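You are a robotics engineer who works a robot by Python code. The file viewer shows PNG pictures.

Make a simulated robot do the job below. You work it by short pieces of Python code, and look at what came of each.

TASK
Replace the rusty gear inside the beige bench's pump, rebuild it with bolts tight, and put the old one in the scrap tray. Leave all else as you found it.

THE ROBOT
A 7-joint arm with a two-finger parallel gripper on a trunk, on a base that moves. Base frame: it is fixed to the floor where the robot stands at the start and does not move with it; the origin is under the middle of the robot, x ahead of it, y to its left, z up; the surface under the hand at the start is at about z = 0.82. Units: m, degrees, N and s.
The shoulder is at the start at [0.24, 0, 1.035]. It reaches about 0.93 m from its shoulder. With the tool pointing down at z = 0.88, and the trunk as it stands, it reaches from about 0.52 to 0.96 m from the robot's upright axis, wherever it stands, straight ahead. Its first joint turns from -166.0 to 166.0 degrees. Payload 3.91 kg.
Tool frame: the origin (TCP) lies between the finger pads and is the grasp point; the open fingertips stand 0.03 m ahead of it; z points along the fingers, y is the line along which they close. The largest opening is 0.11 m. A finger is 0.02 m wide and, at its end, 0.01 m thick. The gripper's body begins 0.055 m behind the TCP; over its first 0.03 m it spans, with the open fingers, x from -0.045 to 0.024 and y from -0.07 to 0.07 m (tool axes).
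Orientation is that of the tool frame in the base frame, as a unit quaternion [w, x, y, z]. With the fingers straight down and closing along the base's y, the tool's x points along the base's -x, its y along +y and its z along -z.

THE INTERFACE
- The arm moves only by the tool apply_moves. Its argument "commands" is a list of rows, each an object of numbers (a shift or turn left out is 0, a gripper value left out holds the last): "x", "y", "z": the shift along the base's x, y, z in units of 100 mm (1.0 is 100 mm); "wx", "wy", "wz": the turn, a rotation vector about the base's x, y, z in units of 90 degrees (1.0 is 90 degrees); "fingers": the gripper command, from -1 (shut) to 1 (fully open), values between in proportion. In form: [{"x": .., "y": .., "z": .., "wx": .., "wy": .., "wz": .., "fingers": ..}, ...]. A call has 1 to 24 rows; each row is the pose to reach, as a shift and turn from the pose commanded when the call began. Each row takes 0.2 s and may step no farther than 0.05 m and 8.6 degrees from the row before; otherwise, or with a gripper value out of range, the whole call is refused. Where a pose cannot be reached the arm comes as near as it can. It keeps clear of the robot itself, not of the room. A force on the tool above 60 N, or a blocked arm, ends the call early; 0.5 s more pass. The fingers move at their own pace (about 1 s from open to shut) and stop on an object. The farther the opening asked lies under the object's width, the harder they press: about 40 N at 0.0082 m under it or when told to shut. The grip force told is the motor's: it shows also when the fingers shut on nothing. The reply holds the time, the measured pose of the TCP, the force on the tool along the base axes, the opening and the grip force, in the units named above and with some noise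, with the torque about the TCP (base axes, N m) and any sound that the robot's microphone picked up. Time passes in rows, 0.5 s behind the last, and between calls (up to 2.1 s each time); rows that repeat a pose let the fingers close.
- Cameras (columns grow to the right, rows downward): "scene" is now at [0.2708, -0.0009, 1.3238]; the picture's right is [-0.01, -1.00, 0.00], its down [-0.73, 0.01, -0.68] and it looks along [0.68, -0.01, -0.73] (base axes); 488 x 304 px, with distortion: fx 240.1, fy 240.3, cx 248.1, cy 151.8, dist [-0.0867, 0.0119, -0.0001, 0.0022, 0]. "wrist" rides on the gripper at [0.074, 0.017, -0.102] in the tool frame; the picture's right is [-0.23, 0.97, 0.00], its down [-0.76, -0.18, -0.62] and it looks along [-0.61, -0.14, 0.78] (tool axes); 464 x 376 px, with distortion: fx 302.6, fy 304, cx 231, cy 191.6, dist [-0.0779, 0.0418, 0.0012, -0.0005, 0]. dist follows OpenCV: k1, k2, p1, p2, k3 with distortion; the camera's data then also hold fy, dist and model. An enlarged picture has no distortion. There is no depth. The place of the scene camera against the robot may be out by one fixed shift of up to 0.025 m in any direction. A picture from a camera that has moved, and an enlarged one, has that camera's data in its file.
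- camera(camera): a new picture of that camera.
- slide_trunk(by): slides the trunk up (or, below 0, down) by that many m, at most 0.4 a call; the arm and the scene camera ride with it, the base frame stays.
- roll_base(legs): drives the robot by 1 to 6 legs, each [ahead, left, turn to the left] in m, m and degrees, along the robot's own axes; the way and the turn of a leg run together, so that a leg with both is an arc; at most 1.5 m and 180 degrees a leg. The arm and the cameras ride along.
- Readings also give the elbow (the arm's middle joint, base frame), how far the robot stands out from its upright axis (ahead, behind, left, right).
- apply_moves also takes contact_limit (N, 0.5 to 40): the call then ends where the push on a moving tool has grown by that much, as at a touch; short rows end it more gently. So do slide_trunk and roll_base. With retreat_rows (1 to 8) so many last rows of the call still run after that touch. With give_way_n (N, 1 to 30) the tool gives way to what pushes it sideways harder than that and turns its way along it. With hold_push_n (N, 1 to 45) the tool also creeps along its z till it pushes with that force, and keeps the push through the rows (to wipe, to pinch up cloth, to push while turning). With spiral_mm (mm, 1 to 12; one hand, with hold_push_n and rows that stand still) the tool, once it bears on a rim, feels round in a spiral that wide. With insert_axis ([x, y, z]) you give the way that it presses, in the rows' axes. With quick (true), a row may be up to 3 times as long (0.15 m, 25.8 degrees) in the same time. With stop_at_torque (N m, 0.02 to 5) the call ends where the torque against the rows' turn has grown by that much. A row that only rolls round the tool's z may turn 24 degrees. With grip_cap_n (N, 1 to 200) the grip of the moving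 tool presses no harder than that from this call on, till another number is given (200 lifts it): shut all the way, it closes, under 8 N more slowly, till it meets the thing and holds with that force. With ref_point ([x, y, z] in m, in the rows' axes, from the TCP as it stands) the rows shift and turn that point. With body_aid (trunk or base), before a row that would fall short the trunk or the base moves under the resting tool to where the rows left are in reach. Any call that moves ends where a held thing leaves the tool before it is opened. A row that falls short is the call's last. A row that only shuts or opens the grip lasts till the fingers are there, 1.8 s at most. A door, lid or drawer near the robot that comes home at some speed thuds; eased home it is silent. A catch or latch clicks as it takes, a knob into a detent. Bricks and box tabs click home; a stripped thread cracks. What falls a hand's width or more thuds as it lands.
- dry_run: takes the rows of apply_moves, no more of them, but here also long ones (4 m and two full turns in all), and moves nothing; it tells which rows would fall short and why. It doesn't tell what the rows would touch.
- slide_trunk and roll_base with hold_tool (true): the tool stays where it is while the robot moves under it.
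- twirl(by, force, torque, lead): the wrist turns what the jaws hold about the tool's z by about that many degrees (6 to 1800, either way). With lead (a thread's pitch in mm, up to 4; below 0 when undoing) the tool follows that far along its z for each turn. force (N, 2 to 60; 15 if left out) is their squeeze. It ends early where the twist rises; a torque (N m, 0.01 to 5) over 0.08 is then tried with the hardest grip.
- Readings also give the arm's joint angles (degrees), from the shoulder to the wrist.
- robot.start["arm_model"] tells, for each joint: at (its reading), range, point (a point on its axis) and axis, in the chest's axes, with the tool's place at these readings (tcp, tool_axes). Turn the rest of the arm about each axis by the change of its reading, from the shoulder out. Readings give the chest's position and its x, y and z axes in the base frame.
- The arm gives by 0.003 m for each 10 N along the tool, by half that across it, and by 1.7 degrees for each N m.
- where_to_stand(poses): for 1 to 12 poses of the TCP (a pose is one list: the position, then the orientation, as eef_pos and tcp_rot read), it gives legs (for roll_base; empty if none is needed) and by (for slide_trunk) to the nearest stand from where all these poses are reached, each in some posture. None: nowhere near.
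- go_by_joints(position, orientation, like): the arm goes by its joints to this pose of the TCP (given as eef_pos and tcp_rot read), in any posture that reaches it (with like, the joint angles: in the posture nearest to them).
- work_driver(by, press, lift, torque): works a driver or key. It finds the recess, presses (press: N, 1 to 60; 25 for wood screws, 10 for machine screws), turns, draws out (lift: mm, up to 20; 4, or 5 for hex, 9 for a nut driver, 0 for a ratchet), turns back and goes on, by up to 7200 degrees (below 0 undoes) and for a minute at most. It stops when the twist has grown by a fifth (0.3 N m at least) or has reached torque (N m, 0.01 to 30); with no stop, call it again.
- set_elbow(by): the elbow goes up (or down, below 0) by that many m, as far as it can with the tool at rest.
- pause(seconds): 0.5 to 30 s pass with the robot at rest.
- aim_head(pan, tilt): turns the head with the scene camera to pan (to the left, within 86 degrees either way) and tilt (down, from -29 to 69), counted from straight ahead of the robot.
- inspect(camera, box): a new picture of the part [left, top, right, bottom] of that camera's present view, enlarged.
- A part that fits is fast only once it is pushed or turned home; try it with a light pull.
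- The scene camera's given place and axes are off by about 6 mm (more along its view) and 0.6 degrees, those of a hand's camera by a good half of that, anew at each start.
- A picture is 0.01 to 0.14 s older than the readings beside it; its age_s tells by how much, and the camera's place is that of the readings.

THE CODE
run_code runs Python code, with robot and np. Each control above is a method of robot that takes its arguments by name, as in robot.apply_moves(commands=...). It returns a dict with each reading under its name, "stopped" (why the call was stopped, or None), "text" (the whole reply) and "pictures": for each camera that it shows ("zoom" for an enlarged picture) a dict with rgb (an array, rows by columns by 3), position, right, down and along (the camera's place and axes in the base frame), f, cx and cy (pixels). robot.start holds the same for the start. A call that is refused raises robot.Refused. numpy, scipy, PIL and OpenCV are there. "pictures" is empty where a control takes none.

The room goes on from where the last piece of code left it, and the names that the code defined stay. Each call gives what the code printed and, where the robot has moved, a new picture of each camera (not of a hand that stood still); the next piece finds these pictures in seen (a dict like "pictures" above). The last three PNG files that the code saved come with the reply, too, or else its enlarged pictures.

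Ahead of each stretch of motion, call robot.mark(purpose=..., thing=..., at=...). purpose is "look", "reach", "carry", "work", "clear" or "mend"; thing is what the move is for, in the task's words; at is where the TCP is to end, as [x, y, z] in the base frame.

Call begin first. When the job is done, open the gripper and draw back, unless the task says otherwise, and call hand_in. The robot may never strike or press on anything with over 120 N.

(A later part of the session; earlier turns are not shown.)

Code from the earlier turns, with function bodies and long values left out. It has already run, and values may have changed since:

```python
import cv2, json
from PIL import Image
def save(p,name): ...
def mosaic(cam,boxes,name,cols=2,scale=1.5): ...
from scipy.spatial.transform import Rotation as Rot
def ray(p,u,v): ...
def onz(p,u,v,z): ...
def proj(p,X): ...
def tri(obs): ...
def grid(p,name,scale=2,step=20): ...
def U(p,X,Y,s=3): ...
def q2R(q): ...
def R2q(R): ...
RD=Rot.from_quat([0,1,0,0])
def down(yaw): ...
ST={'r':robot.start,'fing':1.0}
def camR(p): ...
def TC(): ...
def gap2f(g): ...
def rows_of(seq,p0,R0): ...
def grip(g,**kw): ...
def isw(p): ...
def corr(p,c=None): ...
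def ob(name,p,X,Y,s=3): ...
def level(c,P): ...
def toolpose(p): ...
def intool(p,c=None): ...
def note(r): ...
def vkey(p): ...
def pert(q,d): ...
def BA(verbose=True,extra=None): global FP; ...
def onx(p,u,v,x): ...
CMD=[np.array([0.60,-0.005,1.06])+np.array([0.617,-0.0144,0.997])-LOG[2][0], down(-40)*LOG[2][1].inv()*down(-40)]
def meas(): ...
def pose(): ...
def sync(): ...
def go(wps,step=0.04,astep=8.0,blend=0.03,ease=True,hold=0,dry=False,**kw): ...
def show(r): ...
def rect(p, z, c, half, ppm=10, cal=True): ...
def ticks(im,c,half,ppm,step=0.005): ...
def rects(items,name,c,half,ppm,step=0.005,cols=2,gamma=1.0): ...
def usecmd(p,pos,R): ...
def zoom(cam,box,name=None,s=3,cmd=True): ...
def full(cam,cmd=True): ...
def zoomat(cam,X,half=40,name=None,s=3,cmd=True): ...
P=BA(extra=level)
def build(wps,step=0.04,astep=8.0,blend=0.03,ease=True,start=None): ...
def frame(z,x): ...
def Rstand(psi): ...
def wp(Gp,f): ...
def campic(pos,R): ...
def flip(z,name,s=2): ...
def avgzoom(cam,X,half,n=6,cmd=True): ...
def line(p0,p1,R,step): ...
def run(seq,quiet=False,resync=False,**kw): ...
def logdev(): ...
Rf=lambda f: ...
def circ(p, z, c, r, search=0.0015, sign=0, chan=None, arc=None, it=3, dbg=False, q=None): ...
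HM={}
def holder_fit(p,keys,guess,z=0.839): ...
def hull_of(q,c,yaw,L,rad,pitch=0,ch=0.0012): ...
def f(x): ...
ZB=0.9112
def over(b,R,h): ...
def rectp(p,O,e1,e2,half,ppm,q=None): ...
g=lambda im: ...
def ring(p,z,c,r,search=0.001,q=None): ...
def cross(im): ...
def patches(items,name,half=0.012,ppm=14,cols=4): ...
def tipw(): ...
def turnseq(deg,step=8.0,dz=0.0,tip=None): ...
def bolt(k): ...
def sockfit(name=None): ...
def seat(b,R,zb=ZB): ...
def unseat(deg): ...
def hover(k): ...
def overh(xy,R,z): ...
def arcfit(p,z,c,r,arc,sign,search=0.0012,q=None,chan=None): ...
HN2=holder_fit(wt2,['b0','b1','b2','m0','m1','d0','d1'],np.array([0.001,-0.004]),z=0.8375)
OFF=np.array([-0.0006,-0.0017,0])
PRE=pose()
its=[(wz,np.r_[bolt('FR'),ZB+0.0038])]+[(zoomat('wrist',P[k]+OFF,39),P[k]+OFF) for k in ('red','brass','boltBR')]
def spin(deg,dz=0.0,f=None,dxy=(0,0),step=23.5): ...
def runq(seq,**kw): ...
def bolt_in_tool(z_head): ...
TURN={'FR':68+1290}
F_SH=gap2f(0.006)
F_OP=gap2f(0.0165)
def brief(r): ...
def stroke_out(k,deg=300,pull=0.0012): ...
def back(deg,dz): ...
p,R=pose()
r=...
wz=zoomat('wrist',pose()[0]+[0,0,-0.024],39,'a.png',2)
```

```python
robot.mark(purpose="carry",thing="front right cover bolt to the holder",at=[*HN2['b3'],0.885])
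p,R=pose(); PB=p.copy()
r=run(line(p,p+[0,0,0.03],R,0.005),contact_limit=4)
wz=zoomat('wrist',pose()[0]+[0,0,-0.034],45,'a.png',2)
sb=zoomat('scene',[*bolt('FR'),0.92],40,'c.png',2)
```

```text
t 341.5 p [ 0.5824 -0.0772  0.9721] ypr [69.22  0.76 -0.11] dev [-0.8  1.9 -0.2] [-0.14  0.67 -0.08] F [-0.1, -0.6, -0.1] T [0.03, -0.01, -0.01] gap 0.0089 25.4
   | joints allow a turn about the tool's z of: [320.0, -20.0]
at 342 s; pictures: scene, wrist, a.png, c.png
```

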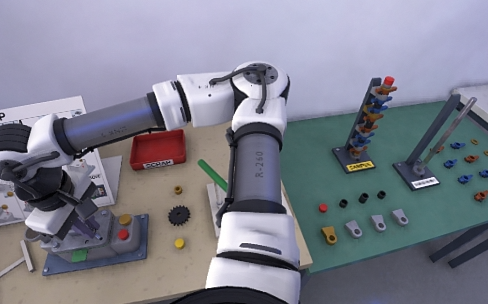

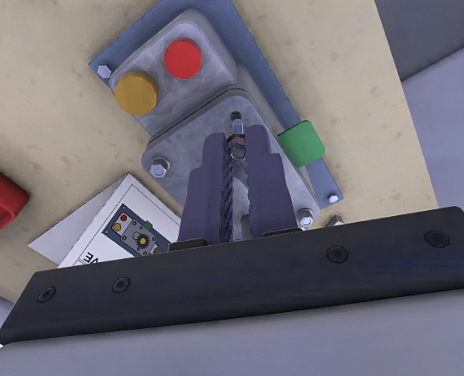

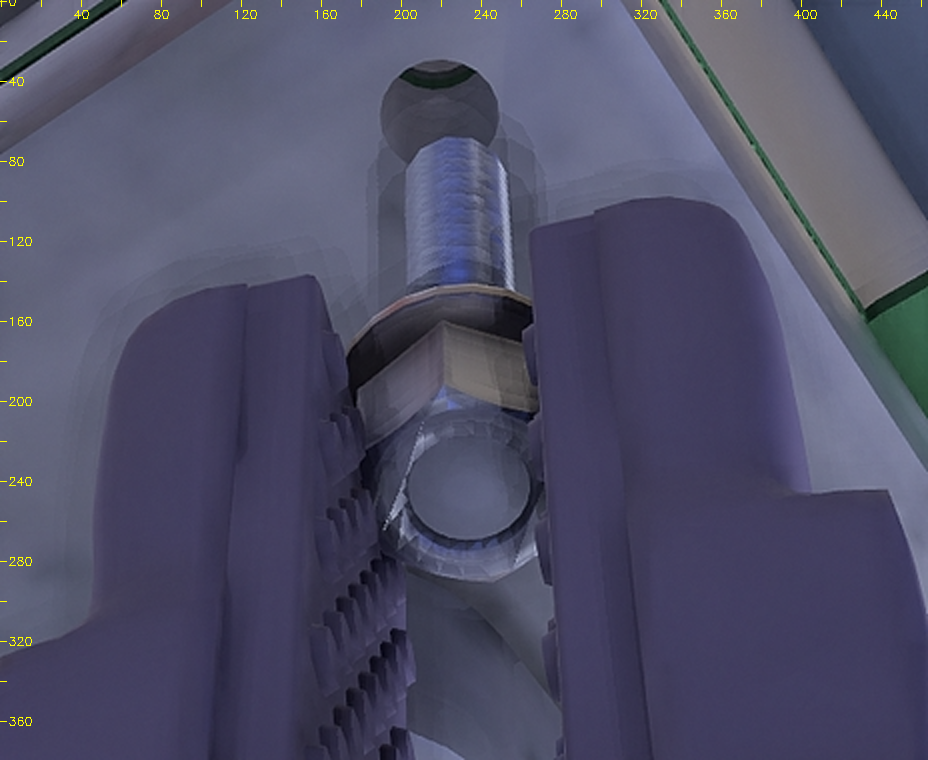

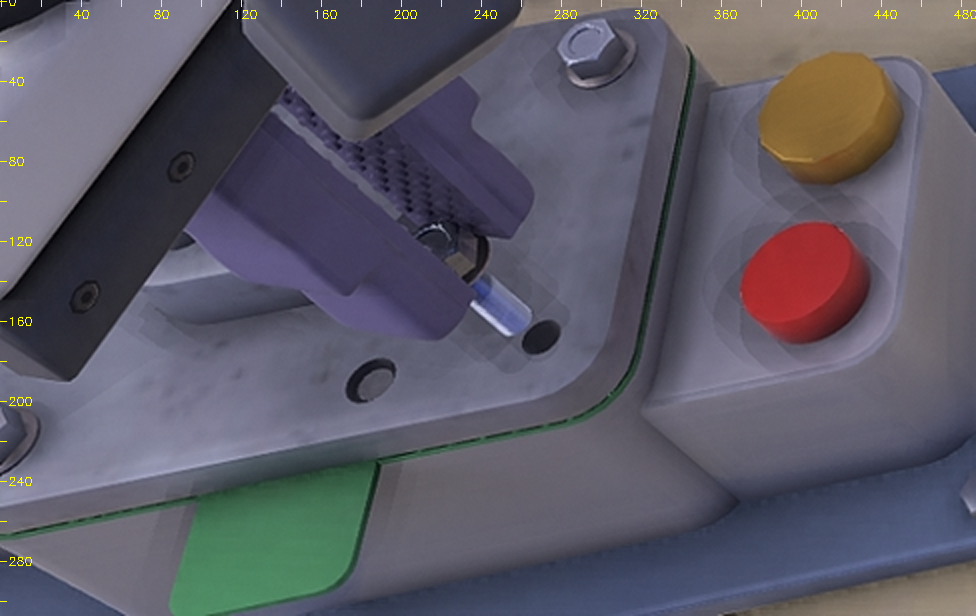

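```python
qt=intool(wz); o,d=ray(*U(qt,457,137,2)); c0=ring(wz,0.0242,[0,0],0.0031,search=0.002,q=qt); print('head ring in tool',c0)
t=(c0[0][0]+0.0027-o[0])/d[0]; print('tip',o+d*t)
print('cover hole',arcfit(wz,0.903,bolt('FR'),0.0036,[(180,320)],1,search=0.002),pose()[0])
ZTIP=0.058
def hole_path(xy,yaw,ztcp):
    p,R=pose(); y0=(R*RD.inv()).as_euler('zyx',degrees=True)[0]; dy=(yaw-y0+180)%360-180
    return [(p+[0.004,-0.01,0.045],down(y0+0.05*dy),None),([0.62,-0.24,1.06],down(y0+0.4*dy),None),([0.69,-0.43,1.06],down(y0+0.85*dy),None),([*xy,1.0],down(yaw),None),([*xy,ztcp],down(yaw),None)]
wps=hole_path(HN2['b3'],0,0.8375+ZTIP+0.008); go(wps,blend=0.02,dry=True)
```

```text
head ring in tool (array([-0.0007,  0.0002]), np.float64(6.677104332065353))
tip [0.002  0.0005 0.0578]
cover hole (array([ 0.5849, -0.0779]), np.float64(43.8)) [ 0.5832 -0.0791  0.9723]
16 rows: every row is in reach
at 342 s; pictures: scene, wrist
```

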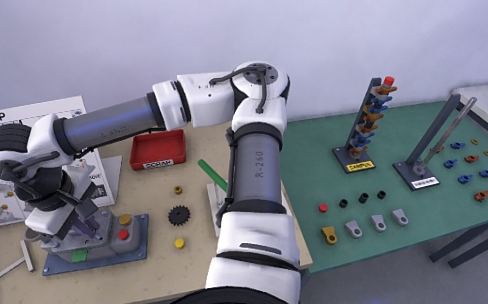

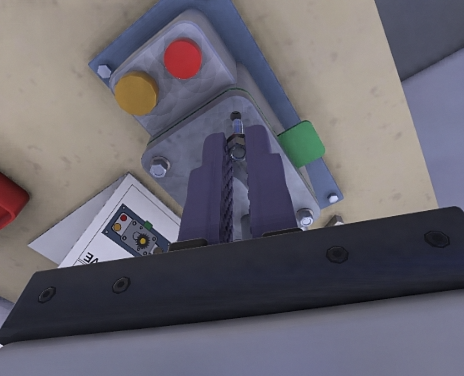

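```python
CMD[1]=CMD[1]*Rot.from_rotvec(np.radians([-0.5,0.25,0.1])); DEV=[]
wps=hole_path(HN2['b3'],0,0.8375+ZTIP+0.009)
r=go(wps,blend=0.02); logdev(); print(r['joint angles'])
def holder_pose(keys,half=39,z0=0.8375,ref=None,verbose=True):
    # position, yaw and height of the holder from several holes
    ref=HN2 if ref is None else ref
    pics={k:zoomat('wrist',[*ref[k],z0],half) for k in keys}; C=[]
    for k in keys:
        c,r_,e=circ(pics[k],z0,ref[k],HM[k][1],search=0.003,sign=1,it=5); C.append(c)
        if verbose: print('  ',k,((c-ref[k])*1000).round(2),round(r_*2000,2),round(e*1000,3))
    cam=corr(pics[keys[0]])['position']; A=np.array([HM[k][0] for k in keys]); B=np.array(C); a=A-A.mean(0); b=B-B.mean(0)
    th=np.arctan2((a[:,0]*b[:,1]-a[:,1]*b[:,0]).sum(),(a*b).sum()); sc=np.sqrt((b*b).sum()/(a*a).sum()); M=np.array([[np.cos(th),-np.sin(th)],[np.sin(th),np.cos(th)]])
    z=cam[2]-(cam[2]-z0)/sc; cen=cam[:2]+(B.mean(0)-cam[:2])/sc
    print('  rot %.2f z %.4f'%(np.degrees(th),z))
    return {k:cen+M@(v[0]-A.mean(0)) for k,v in HM.items()},z
wz=zoomat('wrist',pose()[0]+[0,0,-0.045],45,'a.png',2)
f=full('wrist'); print({k:proj(corr(f),[*v,0.8375]).round() for k,v in HN2.items()})
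```

```text
t 345.1 p [ 0.7048 -0.4825  0.9046] ypr [ 0.11  0.11 -0.  ] dev [-0.7  1.3  0.1] [0.   0.11 0.11] F [-0.1, -0.4, 0.5] T [0.01, 0.03, -0.01] gap 0.0089 25.1
   | joints allow a turn about the tool's z of: [320.0, -30.0]
  mean dev n=1 [-0.68  1.34  0.12] [-0.    0.11 -0.11]
[77.9, 89.7, -93.6, 115.9, -91.9, 87.0, -142.1]
{'big': array([518., -68.]), 'b0': array([401.,  75.]), 'b1': array([344.,  89.]), 'b2': array([289., 102.]), 'b3': array([237., 115.]), 'm0': array([407., -17.]), 'm1': array([339.,   3.]), 'd0': array([276.,  21.]), 'd1': array([216.,  39.]), 'g0': array([ 361., -168.]), 'g1': array([ 222., -105.])}
at 345 s; pictures: scene, wrist, a.png
```

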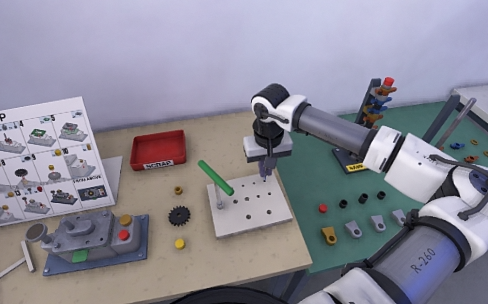

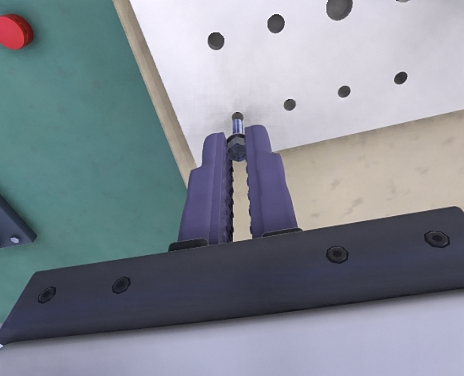

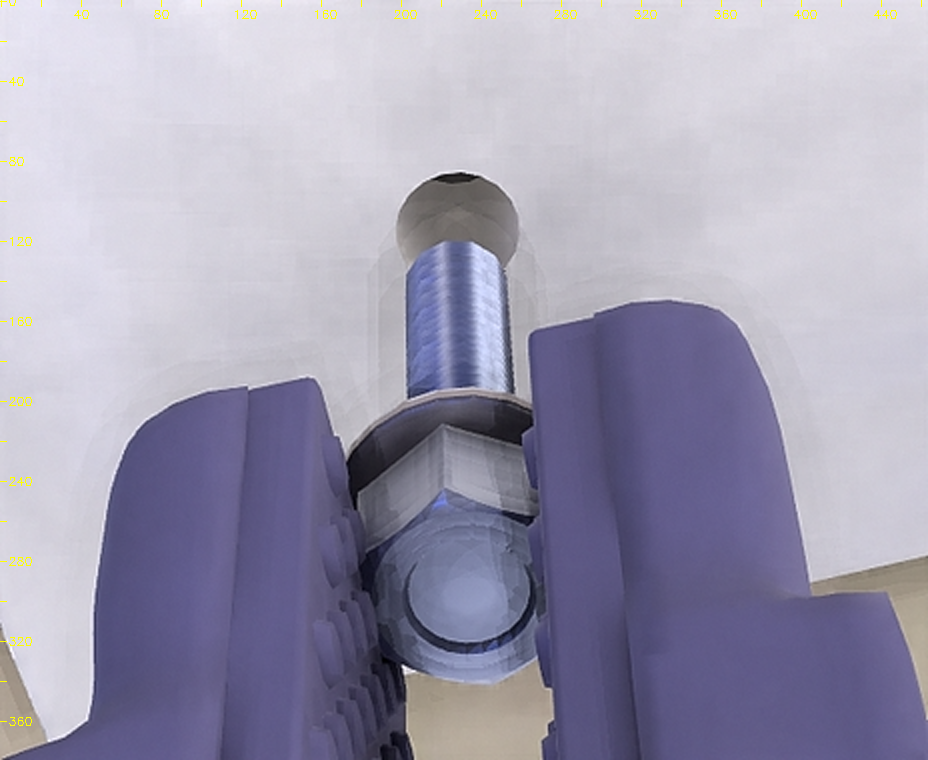

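```python
HN3,ZH=holder_pose(['b0','b1','b2','d0','d1']); print(HN3['b3'],arcfit(wz,ZH,HN3['b3'],0.0036,[(100,260)],1),pose()[0])
qt=intool(wz)
for z in (0.054,0.056,0.058): print(z,arcfit(wz,z,[0,0],0.003,[(-60,70)],1,q=qt,search=0.002))
print(circ(wz,0.0232,[0,0],0.0033,q=qt,search=0.001,sign=0),ring(wz,0.0232,[0,0],0.0031,search=0.002,q=qt))
```

```text
b0 [1.92 0.2 ] 7.37 0.016
   b1 [1.8  0.09] 7.38 0.019
   b2 [ 1.73 -0.02] 7.37 0.017
   d0 [ 1.14 -0.  ] 8.98 0.016
   d1 [ 1.02 -0.14] 8.98 0.016
  rot -0.90 z 0.8387
[ 0.7063 -0.4842] (array([ 0.7064, -0.4839]), np.float64(88.9)) [ 0.7055 -0.4839  0.9045]
0.054 (array([ 0.0006, -0.0001]), np.float64(10.8))
0.056 (array([-0.0004, -0.0003]), np.float64(11.6))
0.058 (array([-0.0013, -0.0005]), np.float64(11.7))
(array([0.0002, 0.0002]), np.float64(0.002930151712334001), 1.6227097018520122e-05) (array([0.    , 0.0002]), np.float64(8.264418332826661))
at 345 s; pictures: 560_zoom.png, 562_zoom.png, 564_zoom.png
```

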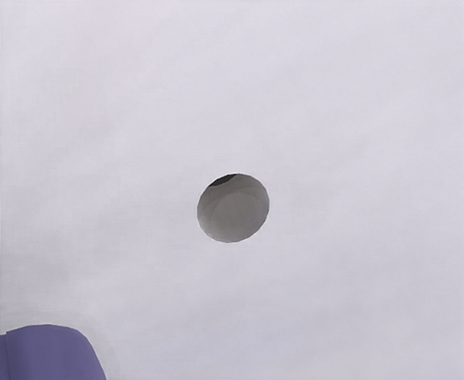

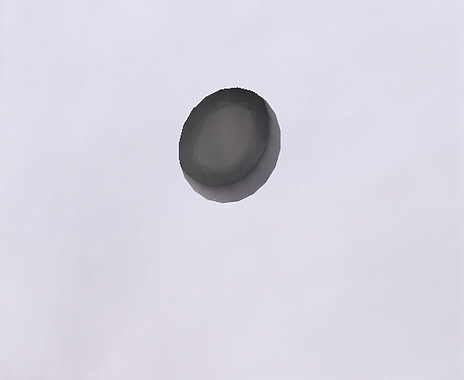

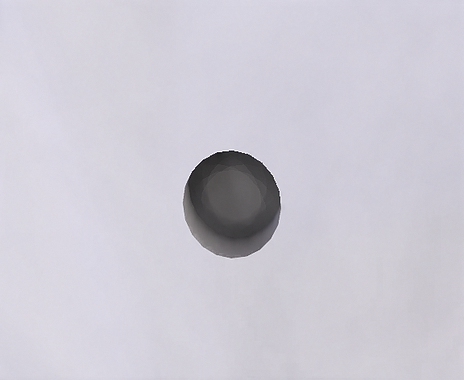

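```python
ZTIP=0.0556
def insert(xy,z_from,z_to,step=0.003,limit=3):
    p,R=pose(); a=np.r_[xy,z_from]
    return run([(a,R,ST['fing'])]+line(a,np.r_[xy,z_to],R,step),contact_limit=limit)
r=insert([0.7063,-0.4840],0.902,0.872); print('tip below top',ZH-(pose()[0][2]-ZTIP))
```

```text
t 346.5 p [ 0.7061 -0.4813  0.8974] ypr [ 0.23  0.   -0.  ] dev [-0.2  2.7  0. ] [ 0.   -0.    0.23] F [0.2, -0.3, 0.2] T [0.0, 0.0, 0.02] gap 0.0089 25.9
   | joints allow a turn about the tool's z of: [320.0, -30.0] | stopped in row 4: the force on the tool changed by as much as was asked; the commanded pose now lies on the row's line, as far along as the tool got
tip below top -0.0030462384822108612
at 347 s; pictures: scene, wrist
```

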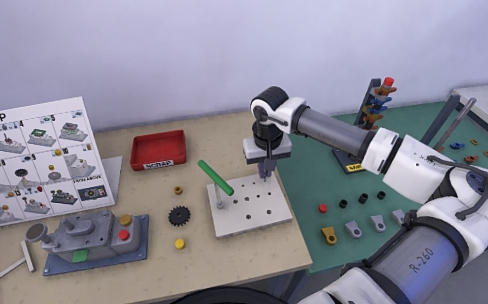

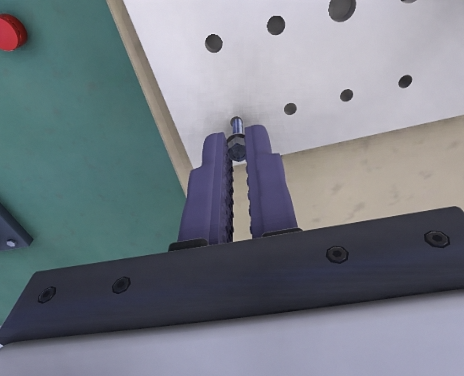

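```python
wz=zoomat('wrist',pose()[0]+[0,0,-0.048],39,'a.png',2)
HN4,ZH4=holder_pose(['b0','b1','b2','d0','d1'],ref=HN3,z0=ZH,verbose=False); print(HN4['b3'],pose()[0])
rects([(wz,ZH4)],'b.png',HN4['b3'],0.008,40,0.001,cols=1)
sb=zoomat('scene',[*HN4['b3'],0.85],40,'c.png',2)
```

```text
rot -0.87 z 0.8387
[ 0.7066 -0.4849] [ 0.7063 -0.484   0.8974]
at 347 s; pictures: a.png, b.png, c.png
```

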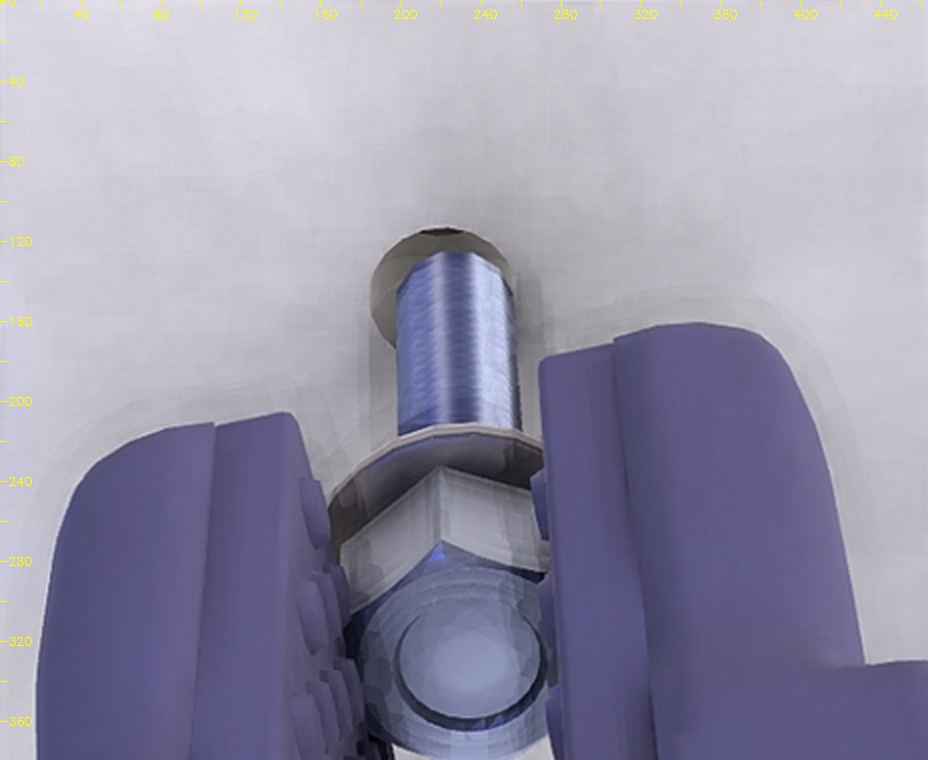

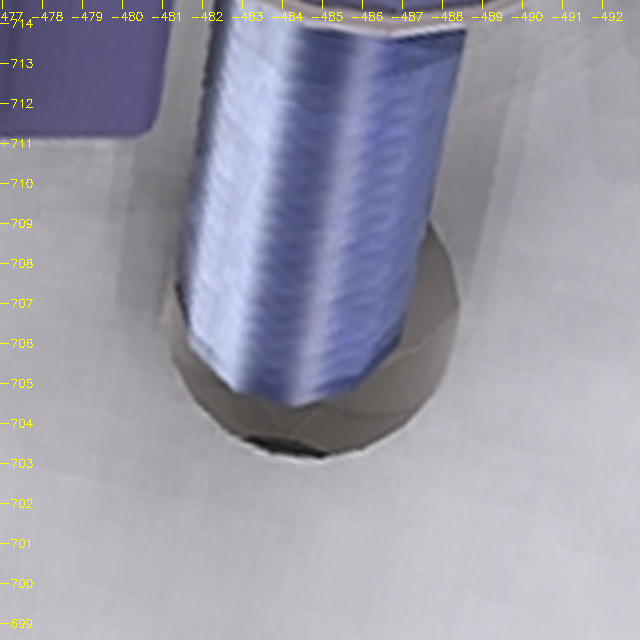

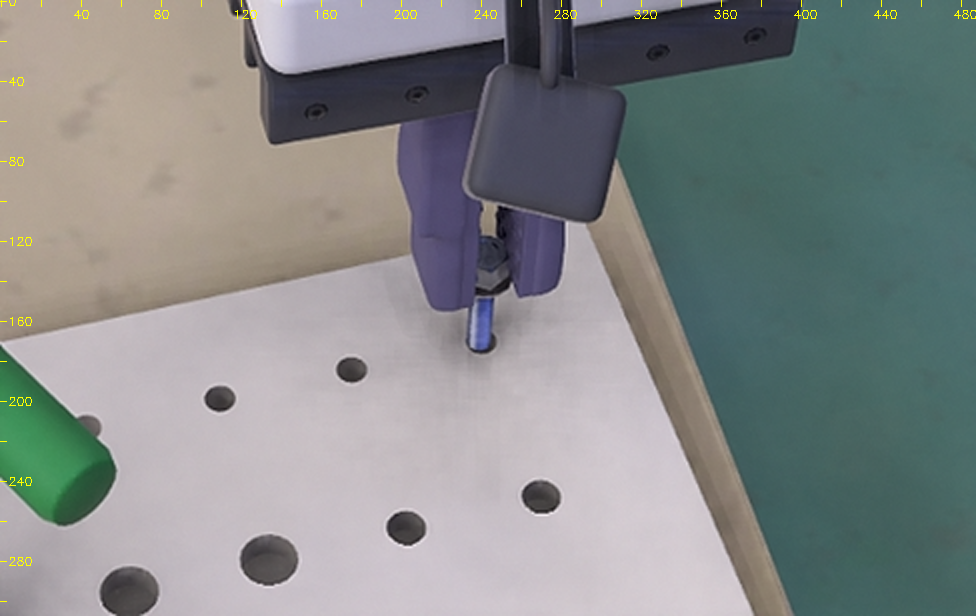

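```python
ZTIP=0.0582; p,R=pose()
r=insert(p[:2]+[-0.00065,-0.0005],p[2]+0.0015,0.872); print('tip below top',ZH-(pose()[0][2]-ZTIP))
```

```text
t 348.6 p [ 0.7048 -0.4822  0.8836] ypr [ 0.23  0.   -0.  ] dev [-0.9  2.3  0. ] [ 0.   -0.    0.23] F [0.3, -0.1, -0.4] T [0.01, 0.01, 0.01] gap 0.0089 25.6
   | joints allow a turn about the tool's z of: [320.0, -30.0] | stopped in row 8: the force on the tool changed by as much as was asked; the commanded pose now lies on the row's line, as far along as the tool got
tip below top 0.01335376151778922
at 349 s; pictures: scene, wrist
```

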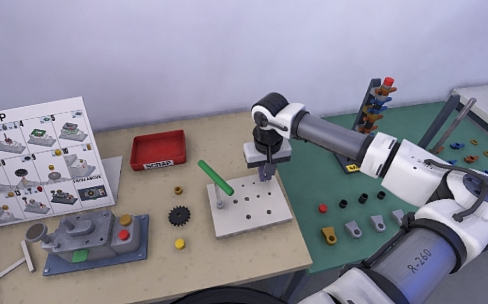

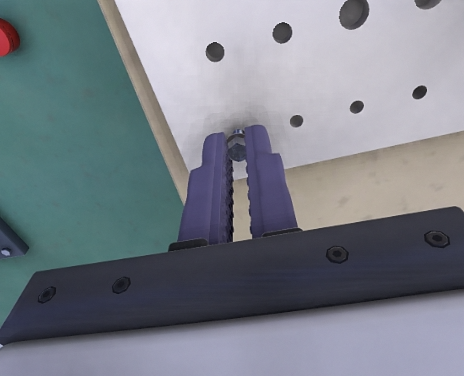

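```python
BPLACE={'FR':('b3',pose()[0].copy(),0)}
def yaw_now():
    # unwrapped so that it matches the wrist joint's side
    p,R=pose(); y=(R*RD.inv()).as_euler('zyx',degrees=True)[0]; j=ST['r']['joint angles']
    base=np.degrees(np.arctan2(p[1]+0.332,p[0]-0.29))*1.1-120   # rough yaw at which joint 7 reads 0
    est=base-j[6]
    return y+360*round((est-y)/360)
def ypath(wps,step=0.04,astep=8.2,blend=0.015):
    p0,R0=pose(); y0=yaw_now(); Eb=down(y0).inv()*R0
    V=[np.r_[p0,y0]]; Fs=[ST['fing']]
    for w in wps:
        V.append(np.r_[w[0],w[1] if w[1] is not None else V[-1][3]]); Fs.append(gap2f(w[2]) if len(w)>2 and w[2] is not None else Fs[-1])
    cost=lambda d:np.maximum(np.linalg.norm(d[...,:3],axis=-1)/step,np.abs(d[...,3])/astep)
    D=[np.r_[V[0],1]]
    for i in range(len(V)-1):
        n=max(2,int(cost(V[i+1]-V[i])*40))
        D+=[np.r_[V[i]+(V[i+1]-V[i])*s,i+1] for s in np.arange(1,n+1)/n]
    D=np.array(D); seg=D[:,4].astype(int); D=D[:,:4]; k=min(int(blend/step*40),len(D)-1)
    if k>1 and len(V)>2:
        E=np.vstack([2*D[0]-D[k:0:-1],D,2*D[-1]-D[-2:-k-2:-1]]); ker=np.hanning(2*k+1); ker/=ker.sum(); D=np.stack([np.convolve(E[:,j],ker,'valid') for j in range(4)],1)
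    C=np.r_[0,np.cumsum(cost(np.diff(D,axis=0))+1e-9)]; tot=C[-1]
    if tot>1.5: n=int(np.ceil(tot+1)); w=np.ones(n); w[0]=0.55; w[-1]=0.45
    else: n=max(1,int(np.ceil(tot-1e-3))); w=np.ones(n)
    s=np.cumsum(w)/w.sum()*tot; out=[]
    for i,x in enumerate(s):
        v=np.array([np.interp(x,C,D[:,j]) for j in range(4)]); sg=seg[min(np.searchsorted(C,(s[i-1] if i else 0)+1e-6),len(seg)-1)] if i<n-1 else len(V)-1
        out.append((v[:3],down(v[3])*Rot.from_rotvec(Eb.as_rotvec()*max(0,1-(i+1)/min(n,4))),Fs[sg]))
    return out
def dry(seq):
    sub=seq if len(seq)<=24 else [seq[int(round(i))] for i in np.linspace(0,len(seq)-1,24)]
    t=robot.dry_run(commands=rows_of(sub,*pose()))['text']; print(len(seq),'rows:',t); return t.startswith('every row')
robot.mark(purpose="clear",thing="cover bolt in the holder",at=list(pose()[0]+[0,0,0.03]))
grip(0.0175)
print(yaw_now())
OFF=np.array([0.0002,-0.0014,0]); TURN['BR']=62
def to_bolt(k,yaw):
    p,R=pose(); y0=yaw_now(); b=bolt(k); Y=lambda f:y0+(yaw-y0)*f
    robot.mark(purpose="reach",thing="next cover bolt",at=[*b,0.936])
    sq=ypath([(p+[0,0,0.03],y0,None),([p[0],p[1]+0.005,1.0],Y(0.06),None),([0.69,-0.42,1.045],Y(0.2),None),([0.655,-0.25,1.045],Y(0.55),None),([b[0],b[1]-0.01,1.005],Y(0.97),None),([*b,0.953],yaw,None)])
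    if dry(sq): r=run(sq); logdev(); print(r['joint angles'])
to_bolt('BR',-208)
d,wz=bolt_in_tool(ZB+0.0002); print(d*1000); grid(wz,'a.png',2)
```

```text
t 349.2 p [ 0.7047 -0.4822  0.8835] ypr [ 0.23  0.11 -0.  ] dev [-1.   2.3 -0.1] [0.   0.11 0.23] F [-0.7, 0.2, -0.3] T [-0.01, -0.01, -0.01] gap 0.0177 0.0
   | mean force: [0.02, -0.19, -0.13] | joints allow a turn about the tool's z of: [320.0, -30.0]
-2.5444437451708134e-14
29 rows: would fall short: row 21, 22, 23, 24 (row 21: joint 6, 7 at its end (1 is at the shoulder); short by 0.004 m and 91.0 degrees; another posture of the arm reaches the last pose; with body_aid the robot looks for a place from which the rows are in reach)
[-2.9167 -2.9167]
at 349 s; pictures: scene, wrist, a.png
```

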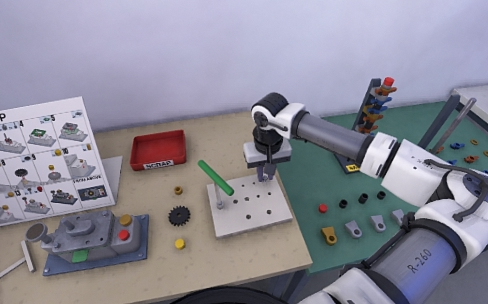

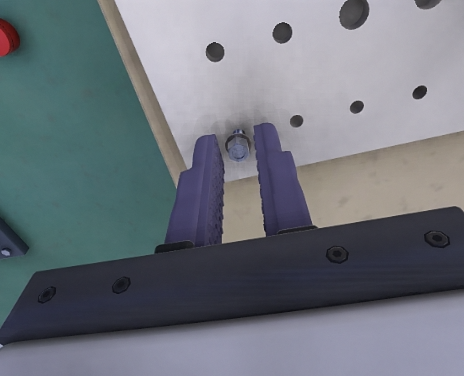

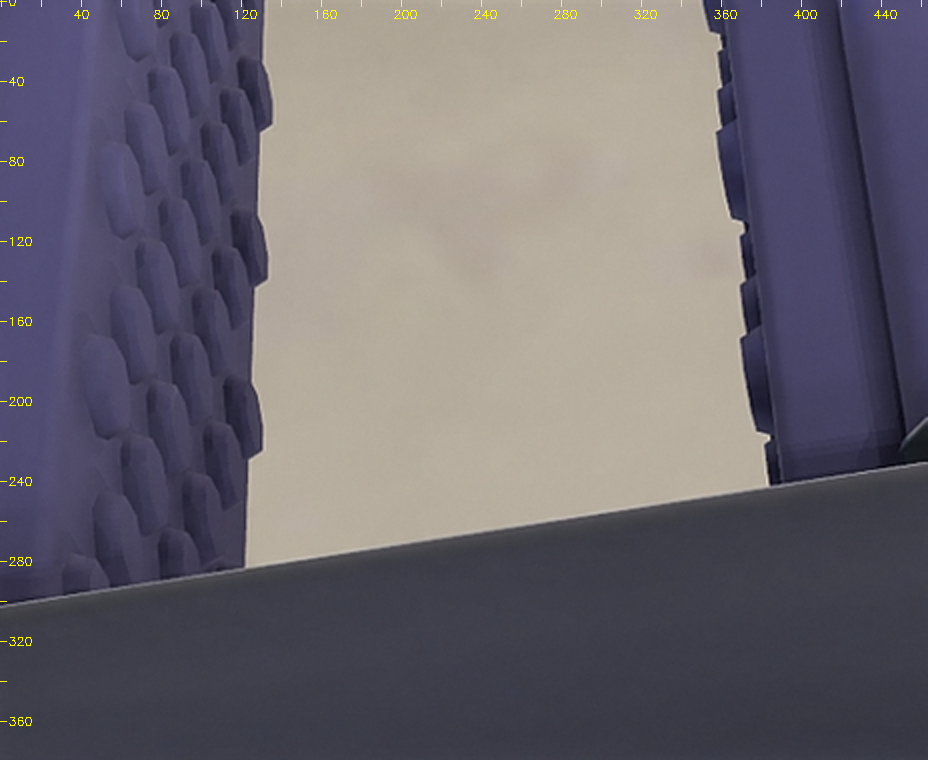

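```python
def rows_of(seq,p0,R0):
    rows=[]; prev=np.zeros(3)
    for p,R,f in seq:
        d=(p-p0)*10; v=(R*R0.inv()).as_rotvec(); n=np.linalg.norm(v)
        if n>1e-9:
            v=min((v*(1+2*np.pi*k/n) for k in (-1,0,1)),key=lambda c:np.linalg.norm(c-prev))
        prev=v; w=np.degrees(v)/90
        rows.append(dict(x=float(d[0]),y=float(d[1]),z=float(d[2]),wx=float(w[0]),wy=float(w[1]),wz=float(w[2]),fingers=f))
    return rows
to_bolt('BR',-208)
d,wz=bolt_in_tool(ZB+0.0002); print(d*1000); grid(wz,'a.png',2)
```

```text
29 rows: every row is in reach
t 355.8 p [ 0.6457 -0.0764  0.9521] ypr [152.23   0.17  -0.19] dev [-0.   2.1 -0.9] [-0.19  0.17  0.23] F [0.6, 0.8, -0.2] T [-0.01, 0.0, 0.04] gap 0.0177 0.1
   | joints allow a turn about the tool's z of: [50.0, -290.0]
  mean dev n=2 [-0.36  1.72 -0.37] [-0.13  0.03 -0.17]
[22.3, 105.2, -96.0, 116.6, -78.6, 78.1, 120.2]
[-0.9673  0.1488]
at 356 s; pictures: scene, wrist, a.png
```

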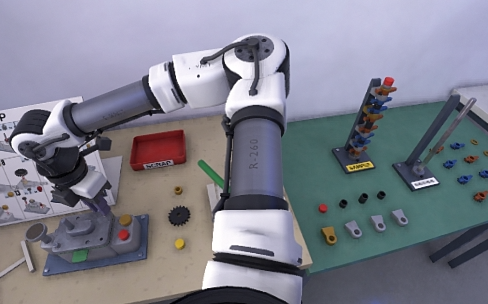

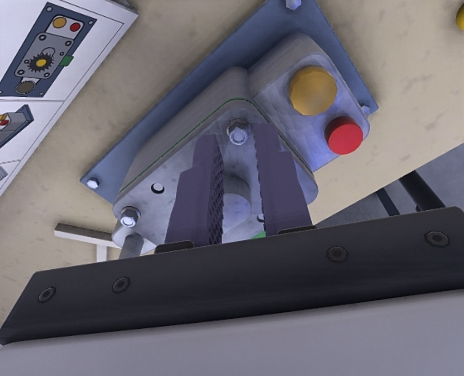

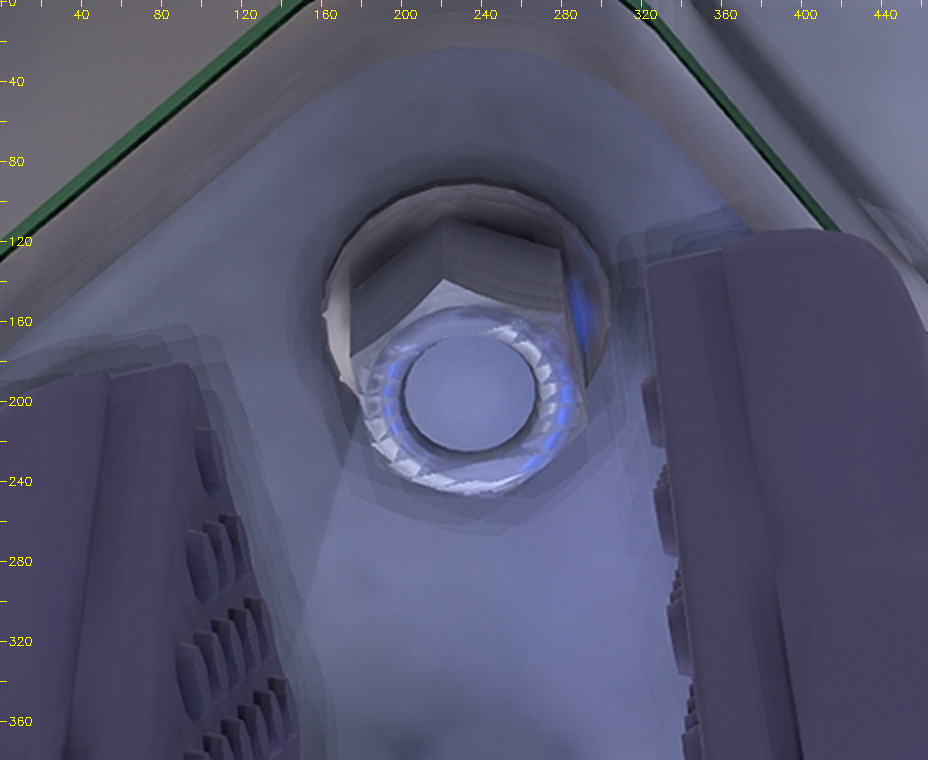

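```python
def unscrew(k,xy,ztcp,strokes):
    p,R=pose()
    r=run([(np.r_[xy,0.947],R,F_OP)]+[(a,b,F_OP) for a,b,_ in line(np.r_[xy,0.947],np.r_[xy,ztcp],R,0.004)],contact_limit=4)
    if r['stopped']: return False
    robot.mark(purpose="work",thing="cover bolt: unscrew it",at=[*xy,ztcp+0.005])
    for i,deg in enumerate(strokes):
        last=i==len(strokes)-1
        if i: 
            back(-300,0)
            if i==1: print('  open view',bolt_in_tool(ZB+TURN[k]/360e3)[0]*1000)
        r=stroke_out(k,deg,pull=0.0015 if last else 0)
        if r['stopped'] or not 0.008<r['finger_gap']<0.0105: return False
    return r['mean force'][2]>-1.2
ok=unscrew('BR',pose()[0][:2]+[-0.0007,0.0],0.9365,[270,300,300,300,300]); print(ok,TURN)
```

```text
t 357.0 p [ 0.6463 -0.0766  0.9367] ypr [152.12   0.17  -0.19] dev [1.3 1.9 0.2] [-0.19  0.17  0.12] F [0.9, -0.7, 0.6] T [-0.02, 0.01, 0.0] gap 0.0171 0.1
   | joints allow a turn about the tool's z of: [50.0, -290.0]
  z 0.9377 F [0.2, 0.0, -0.1] Tz 0.0 gap 0.0093 13.4 j7 -148.3  
  open view [-0.253   0.6101]
  z 0.9376 F [0.0, 0.6, -0.3] Tz 0.02 gap 0.0089 24.7 j7 -148.2  
  z 0.9382 F [0.4, 0.7, 0.0] Tz 0.0 gap 0.009 13.0 j7 -148.6  
  z 0.9388 F [0.0, 0.6, 0.1] Tz 0.01 gap 0.0088 25.2 j7 -148.3  
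  z 0.9417 F [0.13, -0.13, 0.22] Tz 0.02 gap 0.0094 13.3 j7 -147.9  
True {'FR': 1658, 'BR': 1532}
at 389 s; pictures: scene, wrist, 606_zoom.png
```

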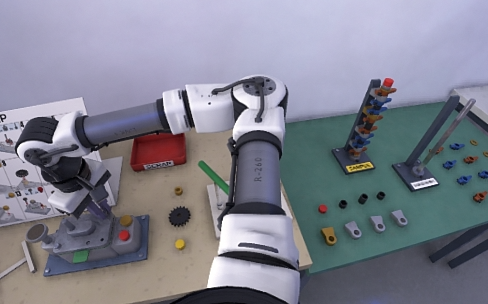

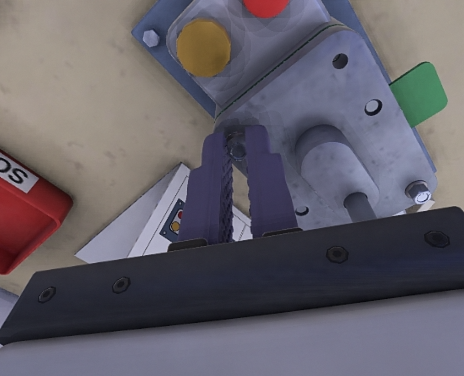

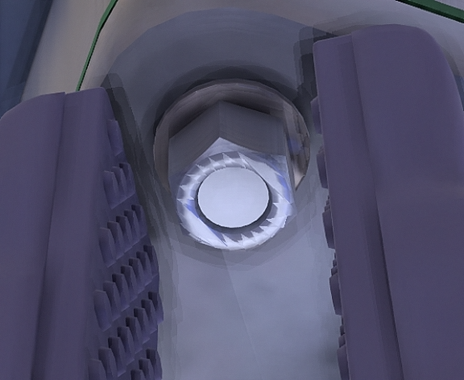

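```python
def bolt_tip():
    p,R=pose(); w=zoomat('wrist',p+[0,0,-0.042],45); qt=intool(w)
    c,s=ring(w,0.0232,[0,0],0.0031,search=0.002,q=qt); zt=0.0582+c[0]/0.6*1.0
    t,s2=arcfit(w,zt,[-0.001,0],0.00295,[(-75,85)],0,q=qt,search=0.0015)
    print('  head',(c*1000).round(2),'ztip',round(zt,4),'tip',(t*1000).round(2),s2); return np.r_[t,zt],w
def carry_bolt(hole,yaw):
    robot.mark(purpose="carry",thing="cover bolt to the holder",at=[*HN4[hole],0.884])
    ST['fing']=-1.0; p,R=pose()
    r=run(line(p,p+[0,0,0.032],R,0.005),contact_limit=4)
    if r['stopped']: return None
    T,w=bolt_tip(); xy=HN4[hole]-down(yaw).apply(T)[:2]
    p,R=pose(); y0=yaw_now(); Y=lambda f:y0+(yaw-y0)*f
    sq=ypath([(p+[0,-0.01,0.045],Y(0.06),None),([0.64,-0.24,1.06],Y(0.4),None),([0.68,-0.43,1.06],Y(0.9),None),([*xy,1.0],yaw,None),([*xy,ZH4+T[2]+0.004],yaw,None)],blend=0.02)
    if dry(sq): r=run(sq); logdev(); print(r['joint angles'])
    return T
def aim_bolt(hole,keys,T):
    global HN4,ZH4
    HN4,ZH4=holder_pose(keys,ref=HN4,z0=ZH4,verbose=False)
    T2,w=bolt_tip(); p,R=pose(); tip=p+R.apply(T2); d=HN4[hole]-tip[:2]; print('  miss',(d*1000).round(2),'height',tip[2]-ZH4)
    a=cross(rect(w,ZH4,HN4[hole],0.008,40)); b=cross(rect(w,tip[2],tip,0.008,40)); cv2.circle(a,(320,320),146,(255,0,0),1); cv2.circle(b,(320,320),118,(255,0,0),1)
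    Image.fromarray(np.hstack([a,b])).save('a.png'); return d,T2
T=carry_bolt('b2',0)
d,T=aim_bolt('b2',['b0','b1','m1','d0','d1'],T)
```

```text
t 391.0 p [ 0.6446 -0.0773  0.9729] ypr [62.16 -0.22 -0.14] dev [-0.4  1.1 -1.2] [-0.14 -0.22  0.16] F [0.5, 0.7, -0.8] T [0.0, 0.0, -0.03] gap 0.0089 40.6
   | joints allow a turn about the tool's z of: [320.0, -20.0]
  head [0.65 0.2 ] ztip 0.0593 tip [-0.58 -0.2 ] 38.7
15 rows: every row is in reach
t 394.5 p [ 0.703  -0.4497  0.9023] ypr [ 0.11 -0.11  0.  ] dev [-1.7  3.   0.3] [ 0.   -0.11  0.11] F [-0.1, 0.0, -0.3] T [0.05, 0.01, -0.03] gap 0.0089 39.7
   | joints allow a turn about the tool's z of: [310.0, -30.0]
  mean dev n=3 [-0.8   2.15 -0.14] [-0.08 -0.02 -0.15]
[75.2, 90.4, -94.6, 118.4, -92.1, 85.7, -136.7]
  rot -0.70 z 0.8390
  head [0.49 0.12] ztip 0.059 tip [-0.45 -0.18] 38.9
  miss [ 1.17 -0.64] height 0.00393259097301224
at 394 s; pictures: scene, wrist, a.png
```

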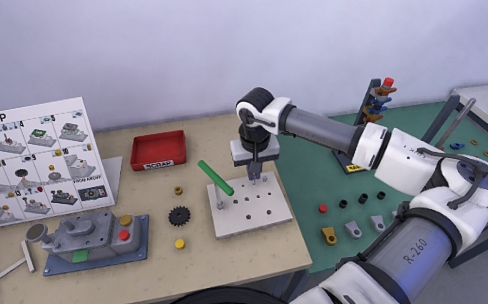

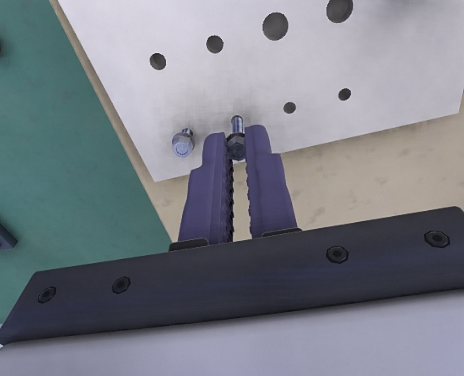

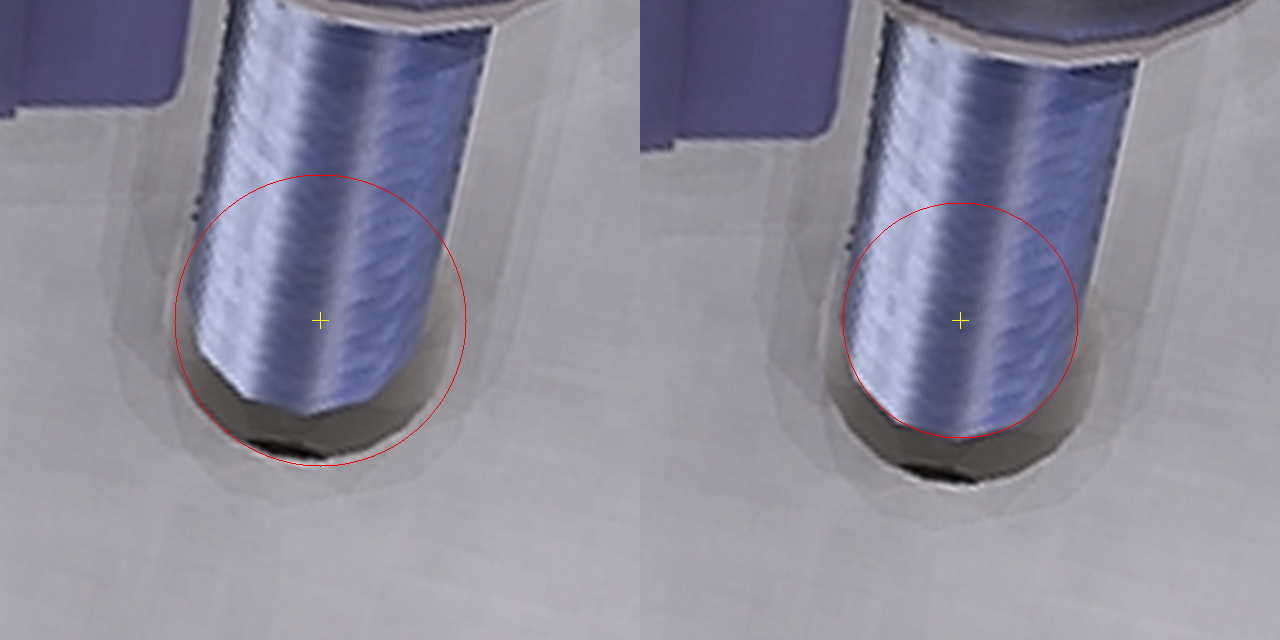

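```python
p,R=pose()
r=insert(p[:2]+[0.0012,-0.0004],p[2]-0.001,0.874); print('tip below top',ZH4-(pose()[0][2]-T[2]))
```

```text
t 396.8 p [ 0.7049 -0.452   0.8831] ypr [ 0.11 -0.11  0.  ] dev [-0.9  1.1  0. ] [ 0.   -0.11  0.11] F [-0.1, 1.3, 0.8] T [-0.04, -0.01, 0.0] gap 0.0089 39.9
   | joints allow a turn about the tool's z of: [310.0, -30.0] | stopped in row 9: the force on the tool changed by as much as was asked; the commanded pose now lies on the row's line, as far along as the tool got
tip below top 0.014954225851004588
at 397 s; pictures: scene, wrist
```

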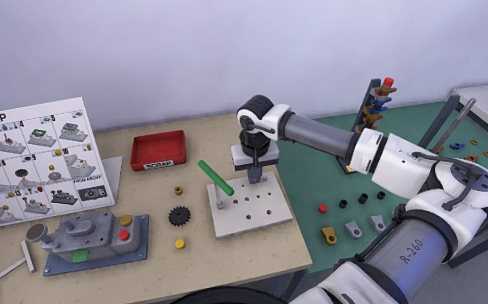

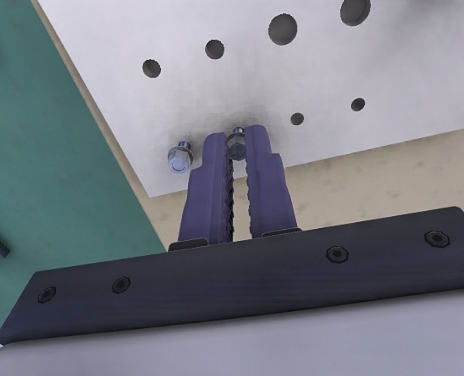

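```python
BPLACE['BR']=('b2',pose()[0].copy(),0)
robot.mark(purpose="clear",thing="cover bolt in the holder",at=list(pose()[0]+[0,0,0.03]))
grip(0.0175)
OFF=np.array([-0.0003,-0.0014,0]); TURN['BL']=60
to_bolt('BL',-210)
d,wz=bolt_in_tool(ZB+0.0002); print(d*1000); grid(wz,'a.png',2)
```

```text
t 397.5 p [ 0.7049 -0.452   0.8831] ypr [ 0.11 -0.11  0.  ] dev [-0.9  1.1  0. ] [ 0.   -0.11  0.11] F [0.5, 0.6, -0.2] T [0.0, -0.02, -0.01] gap 0.0178 0.0
   | mean force: [-0.01, 0.09, -0.07] | joints allow a turn about the tool's z of: [310.0, -30.0]
29 rows: every row is in reach
t 404.1 p [0.6442 0.0214 0.9527] ypr [150.34   0.14  -0.08] dev [-0.8  1.8 -0.3] [-0.08  0.14  0.34] F [-0.2, -0.9, -0.1] T [-0.01, 0.0, 0.02] gap 0.0178 0.1
   | joints allow a turn about the tool's z of: [50.0, -290.0]
  mean dev n=4 [-0.79  2.07 -0.19] [-0.1  -0.03 -0.2 ]
[6.3, 104.6, -98.2, 103.6, -77.4, 78.9, 124.6]
[0.4613 0.506 ]
at 404 s; pictures: scene, wrist, a.png
```

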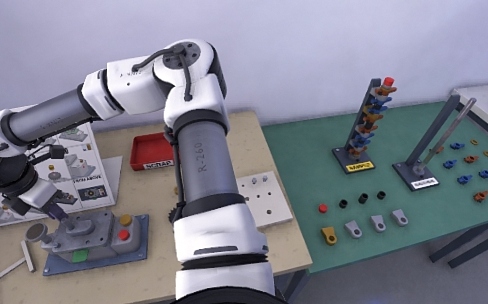

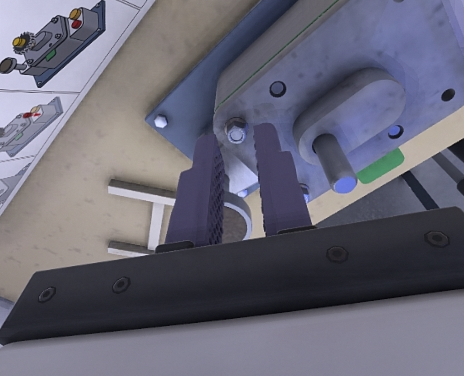

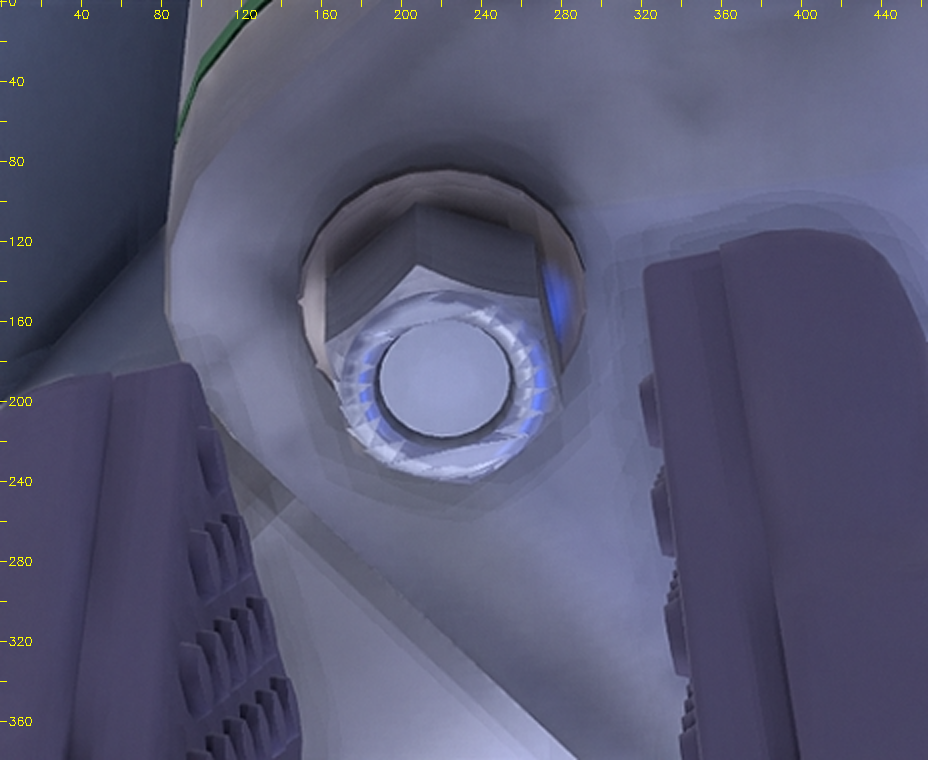

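```python
ok=unscrew('BL',pose()[0][:2]+[0.0007,0.0004],0.9363,[270,300,300,300,300]); print(ok,TURN)
if ok:
    T=carry_bolt('d1',0)
    f=full('wrist'); print({k:proj(corr(f),[*v,0.839]).round() for k,v in HN4.items()})
```

```text
t 405.4 p [0.6455 0.0217 0.936 ] ypr [149.98   0.14  -0.08] dev [-0.2  1.8 -0.3] [-0.08  0.14 -0.02] F [0.7, 0.1, -0.1] T [0.0, 0.02, -0.03] gap 0.0167 0.1
   | joints allow a turn about the tool's z of: [50.0, -290.0]
  z 0.9359 F [-1.4, -2.4, 0.7] Tz 0.0 gap 0.0091 14.9 j7 -143.9  
  open view [-0.506  0.506]
  z 0.9371 F [-0.2, -0.3, 0.5] Tz -0.02 gap 0.0089 25.1 j7 -143.8  
  z 0.9385 F [-1.1, -1.4, 0.3] Tz -0.04 gap 0.0095 13.0 j7 -143.5  
  z 0.9392 F [-0.6, 0.6, -0.4] Tz -0.04 gap 0.009 25.0 j7 -143.7  
  z 0.9406 F [0.03, -0.04, 0.07] Tz -0.01 gap 0.0094 13.6 j7 -143.4  
True {'FR': 1658, 'BR': 1532, 'BL': 1530}
t 439.4 p [0.6451 0.0213 0.9739] ypr [60.   -0.04  0.16] dev [-0.6  1.3  0. ] [ 0.16 -0.04  0.  ] F [0.5, 0.0, -0.5] T [0.01, -0.01, 0.0] gap 0.0087 39.7
   | joints allow a turn about the tool's z of: [320.0, -20.0]
  head [0.57 0.12] ztip 0.0592 tip [-0.63 -0.18] 32.4
18 rows: every row is in reach
t 443.5 p [ 0.6618 -0.4857  0.9022] ypr [ 0.34 -0.11  0.11] dev [-0.6  1.6  0. ] [ 0.11 -0.11  0.34] F [0.3, -1.5, -0.1] T [-0.02, 0.01, 0.01] gap 0.0087 40.0
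   | joints allow a turn about the tool's z of: [310.0, -30.0]
  mean dev n=5 [-0.75  1.97 -0.14] [-0.1  -0.05 -0.23]
[84.6, 87.4, -93.6, 123.5, -94.1, 88.3, -141.2]
{'big': array([489.,  48.]), 'b0': array([398., 146.]), 'b1': array([348., 157.]), 'b2': array([300., 167.]), 'b3': array([253., 177.]), 'm0': array([403.,  78.]), 'm1': array([345.,  92.]), 'd0': array([290., 106.]), 'd1': array([237., 119.]), 'g0': array([362., -19.]), 'g1': array([248.,  15.])}
at 443 s; pictures: scene, wrist, 662_zoom.png, 680_zoom.png
```

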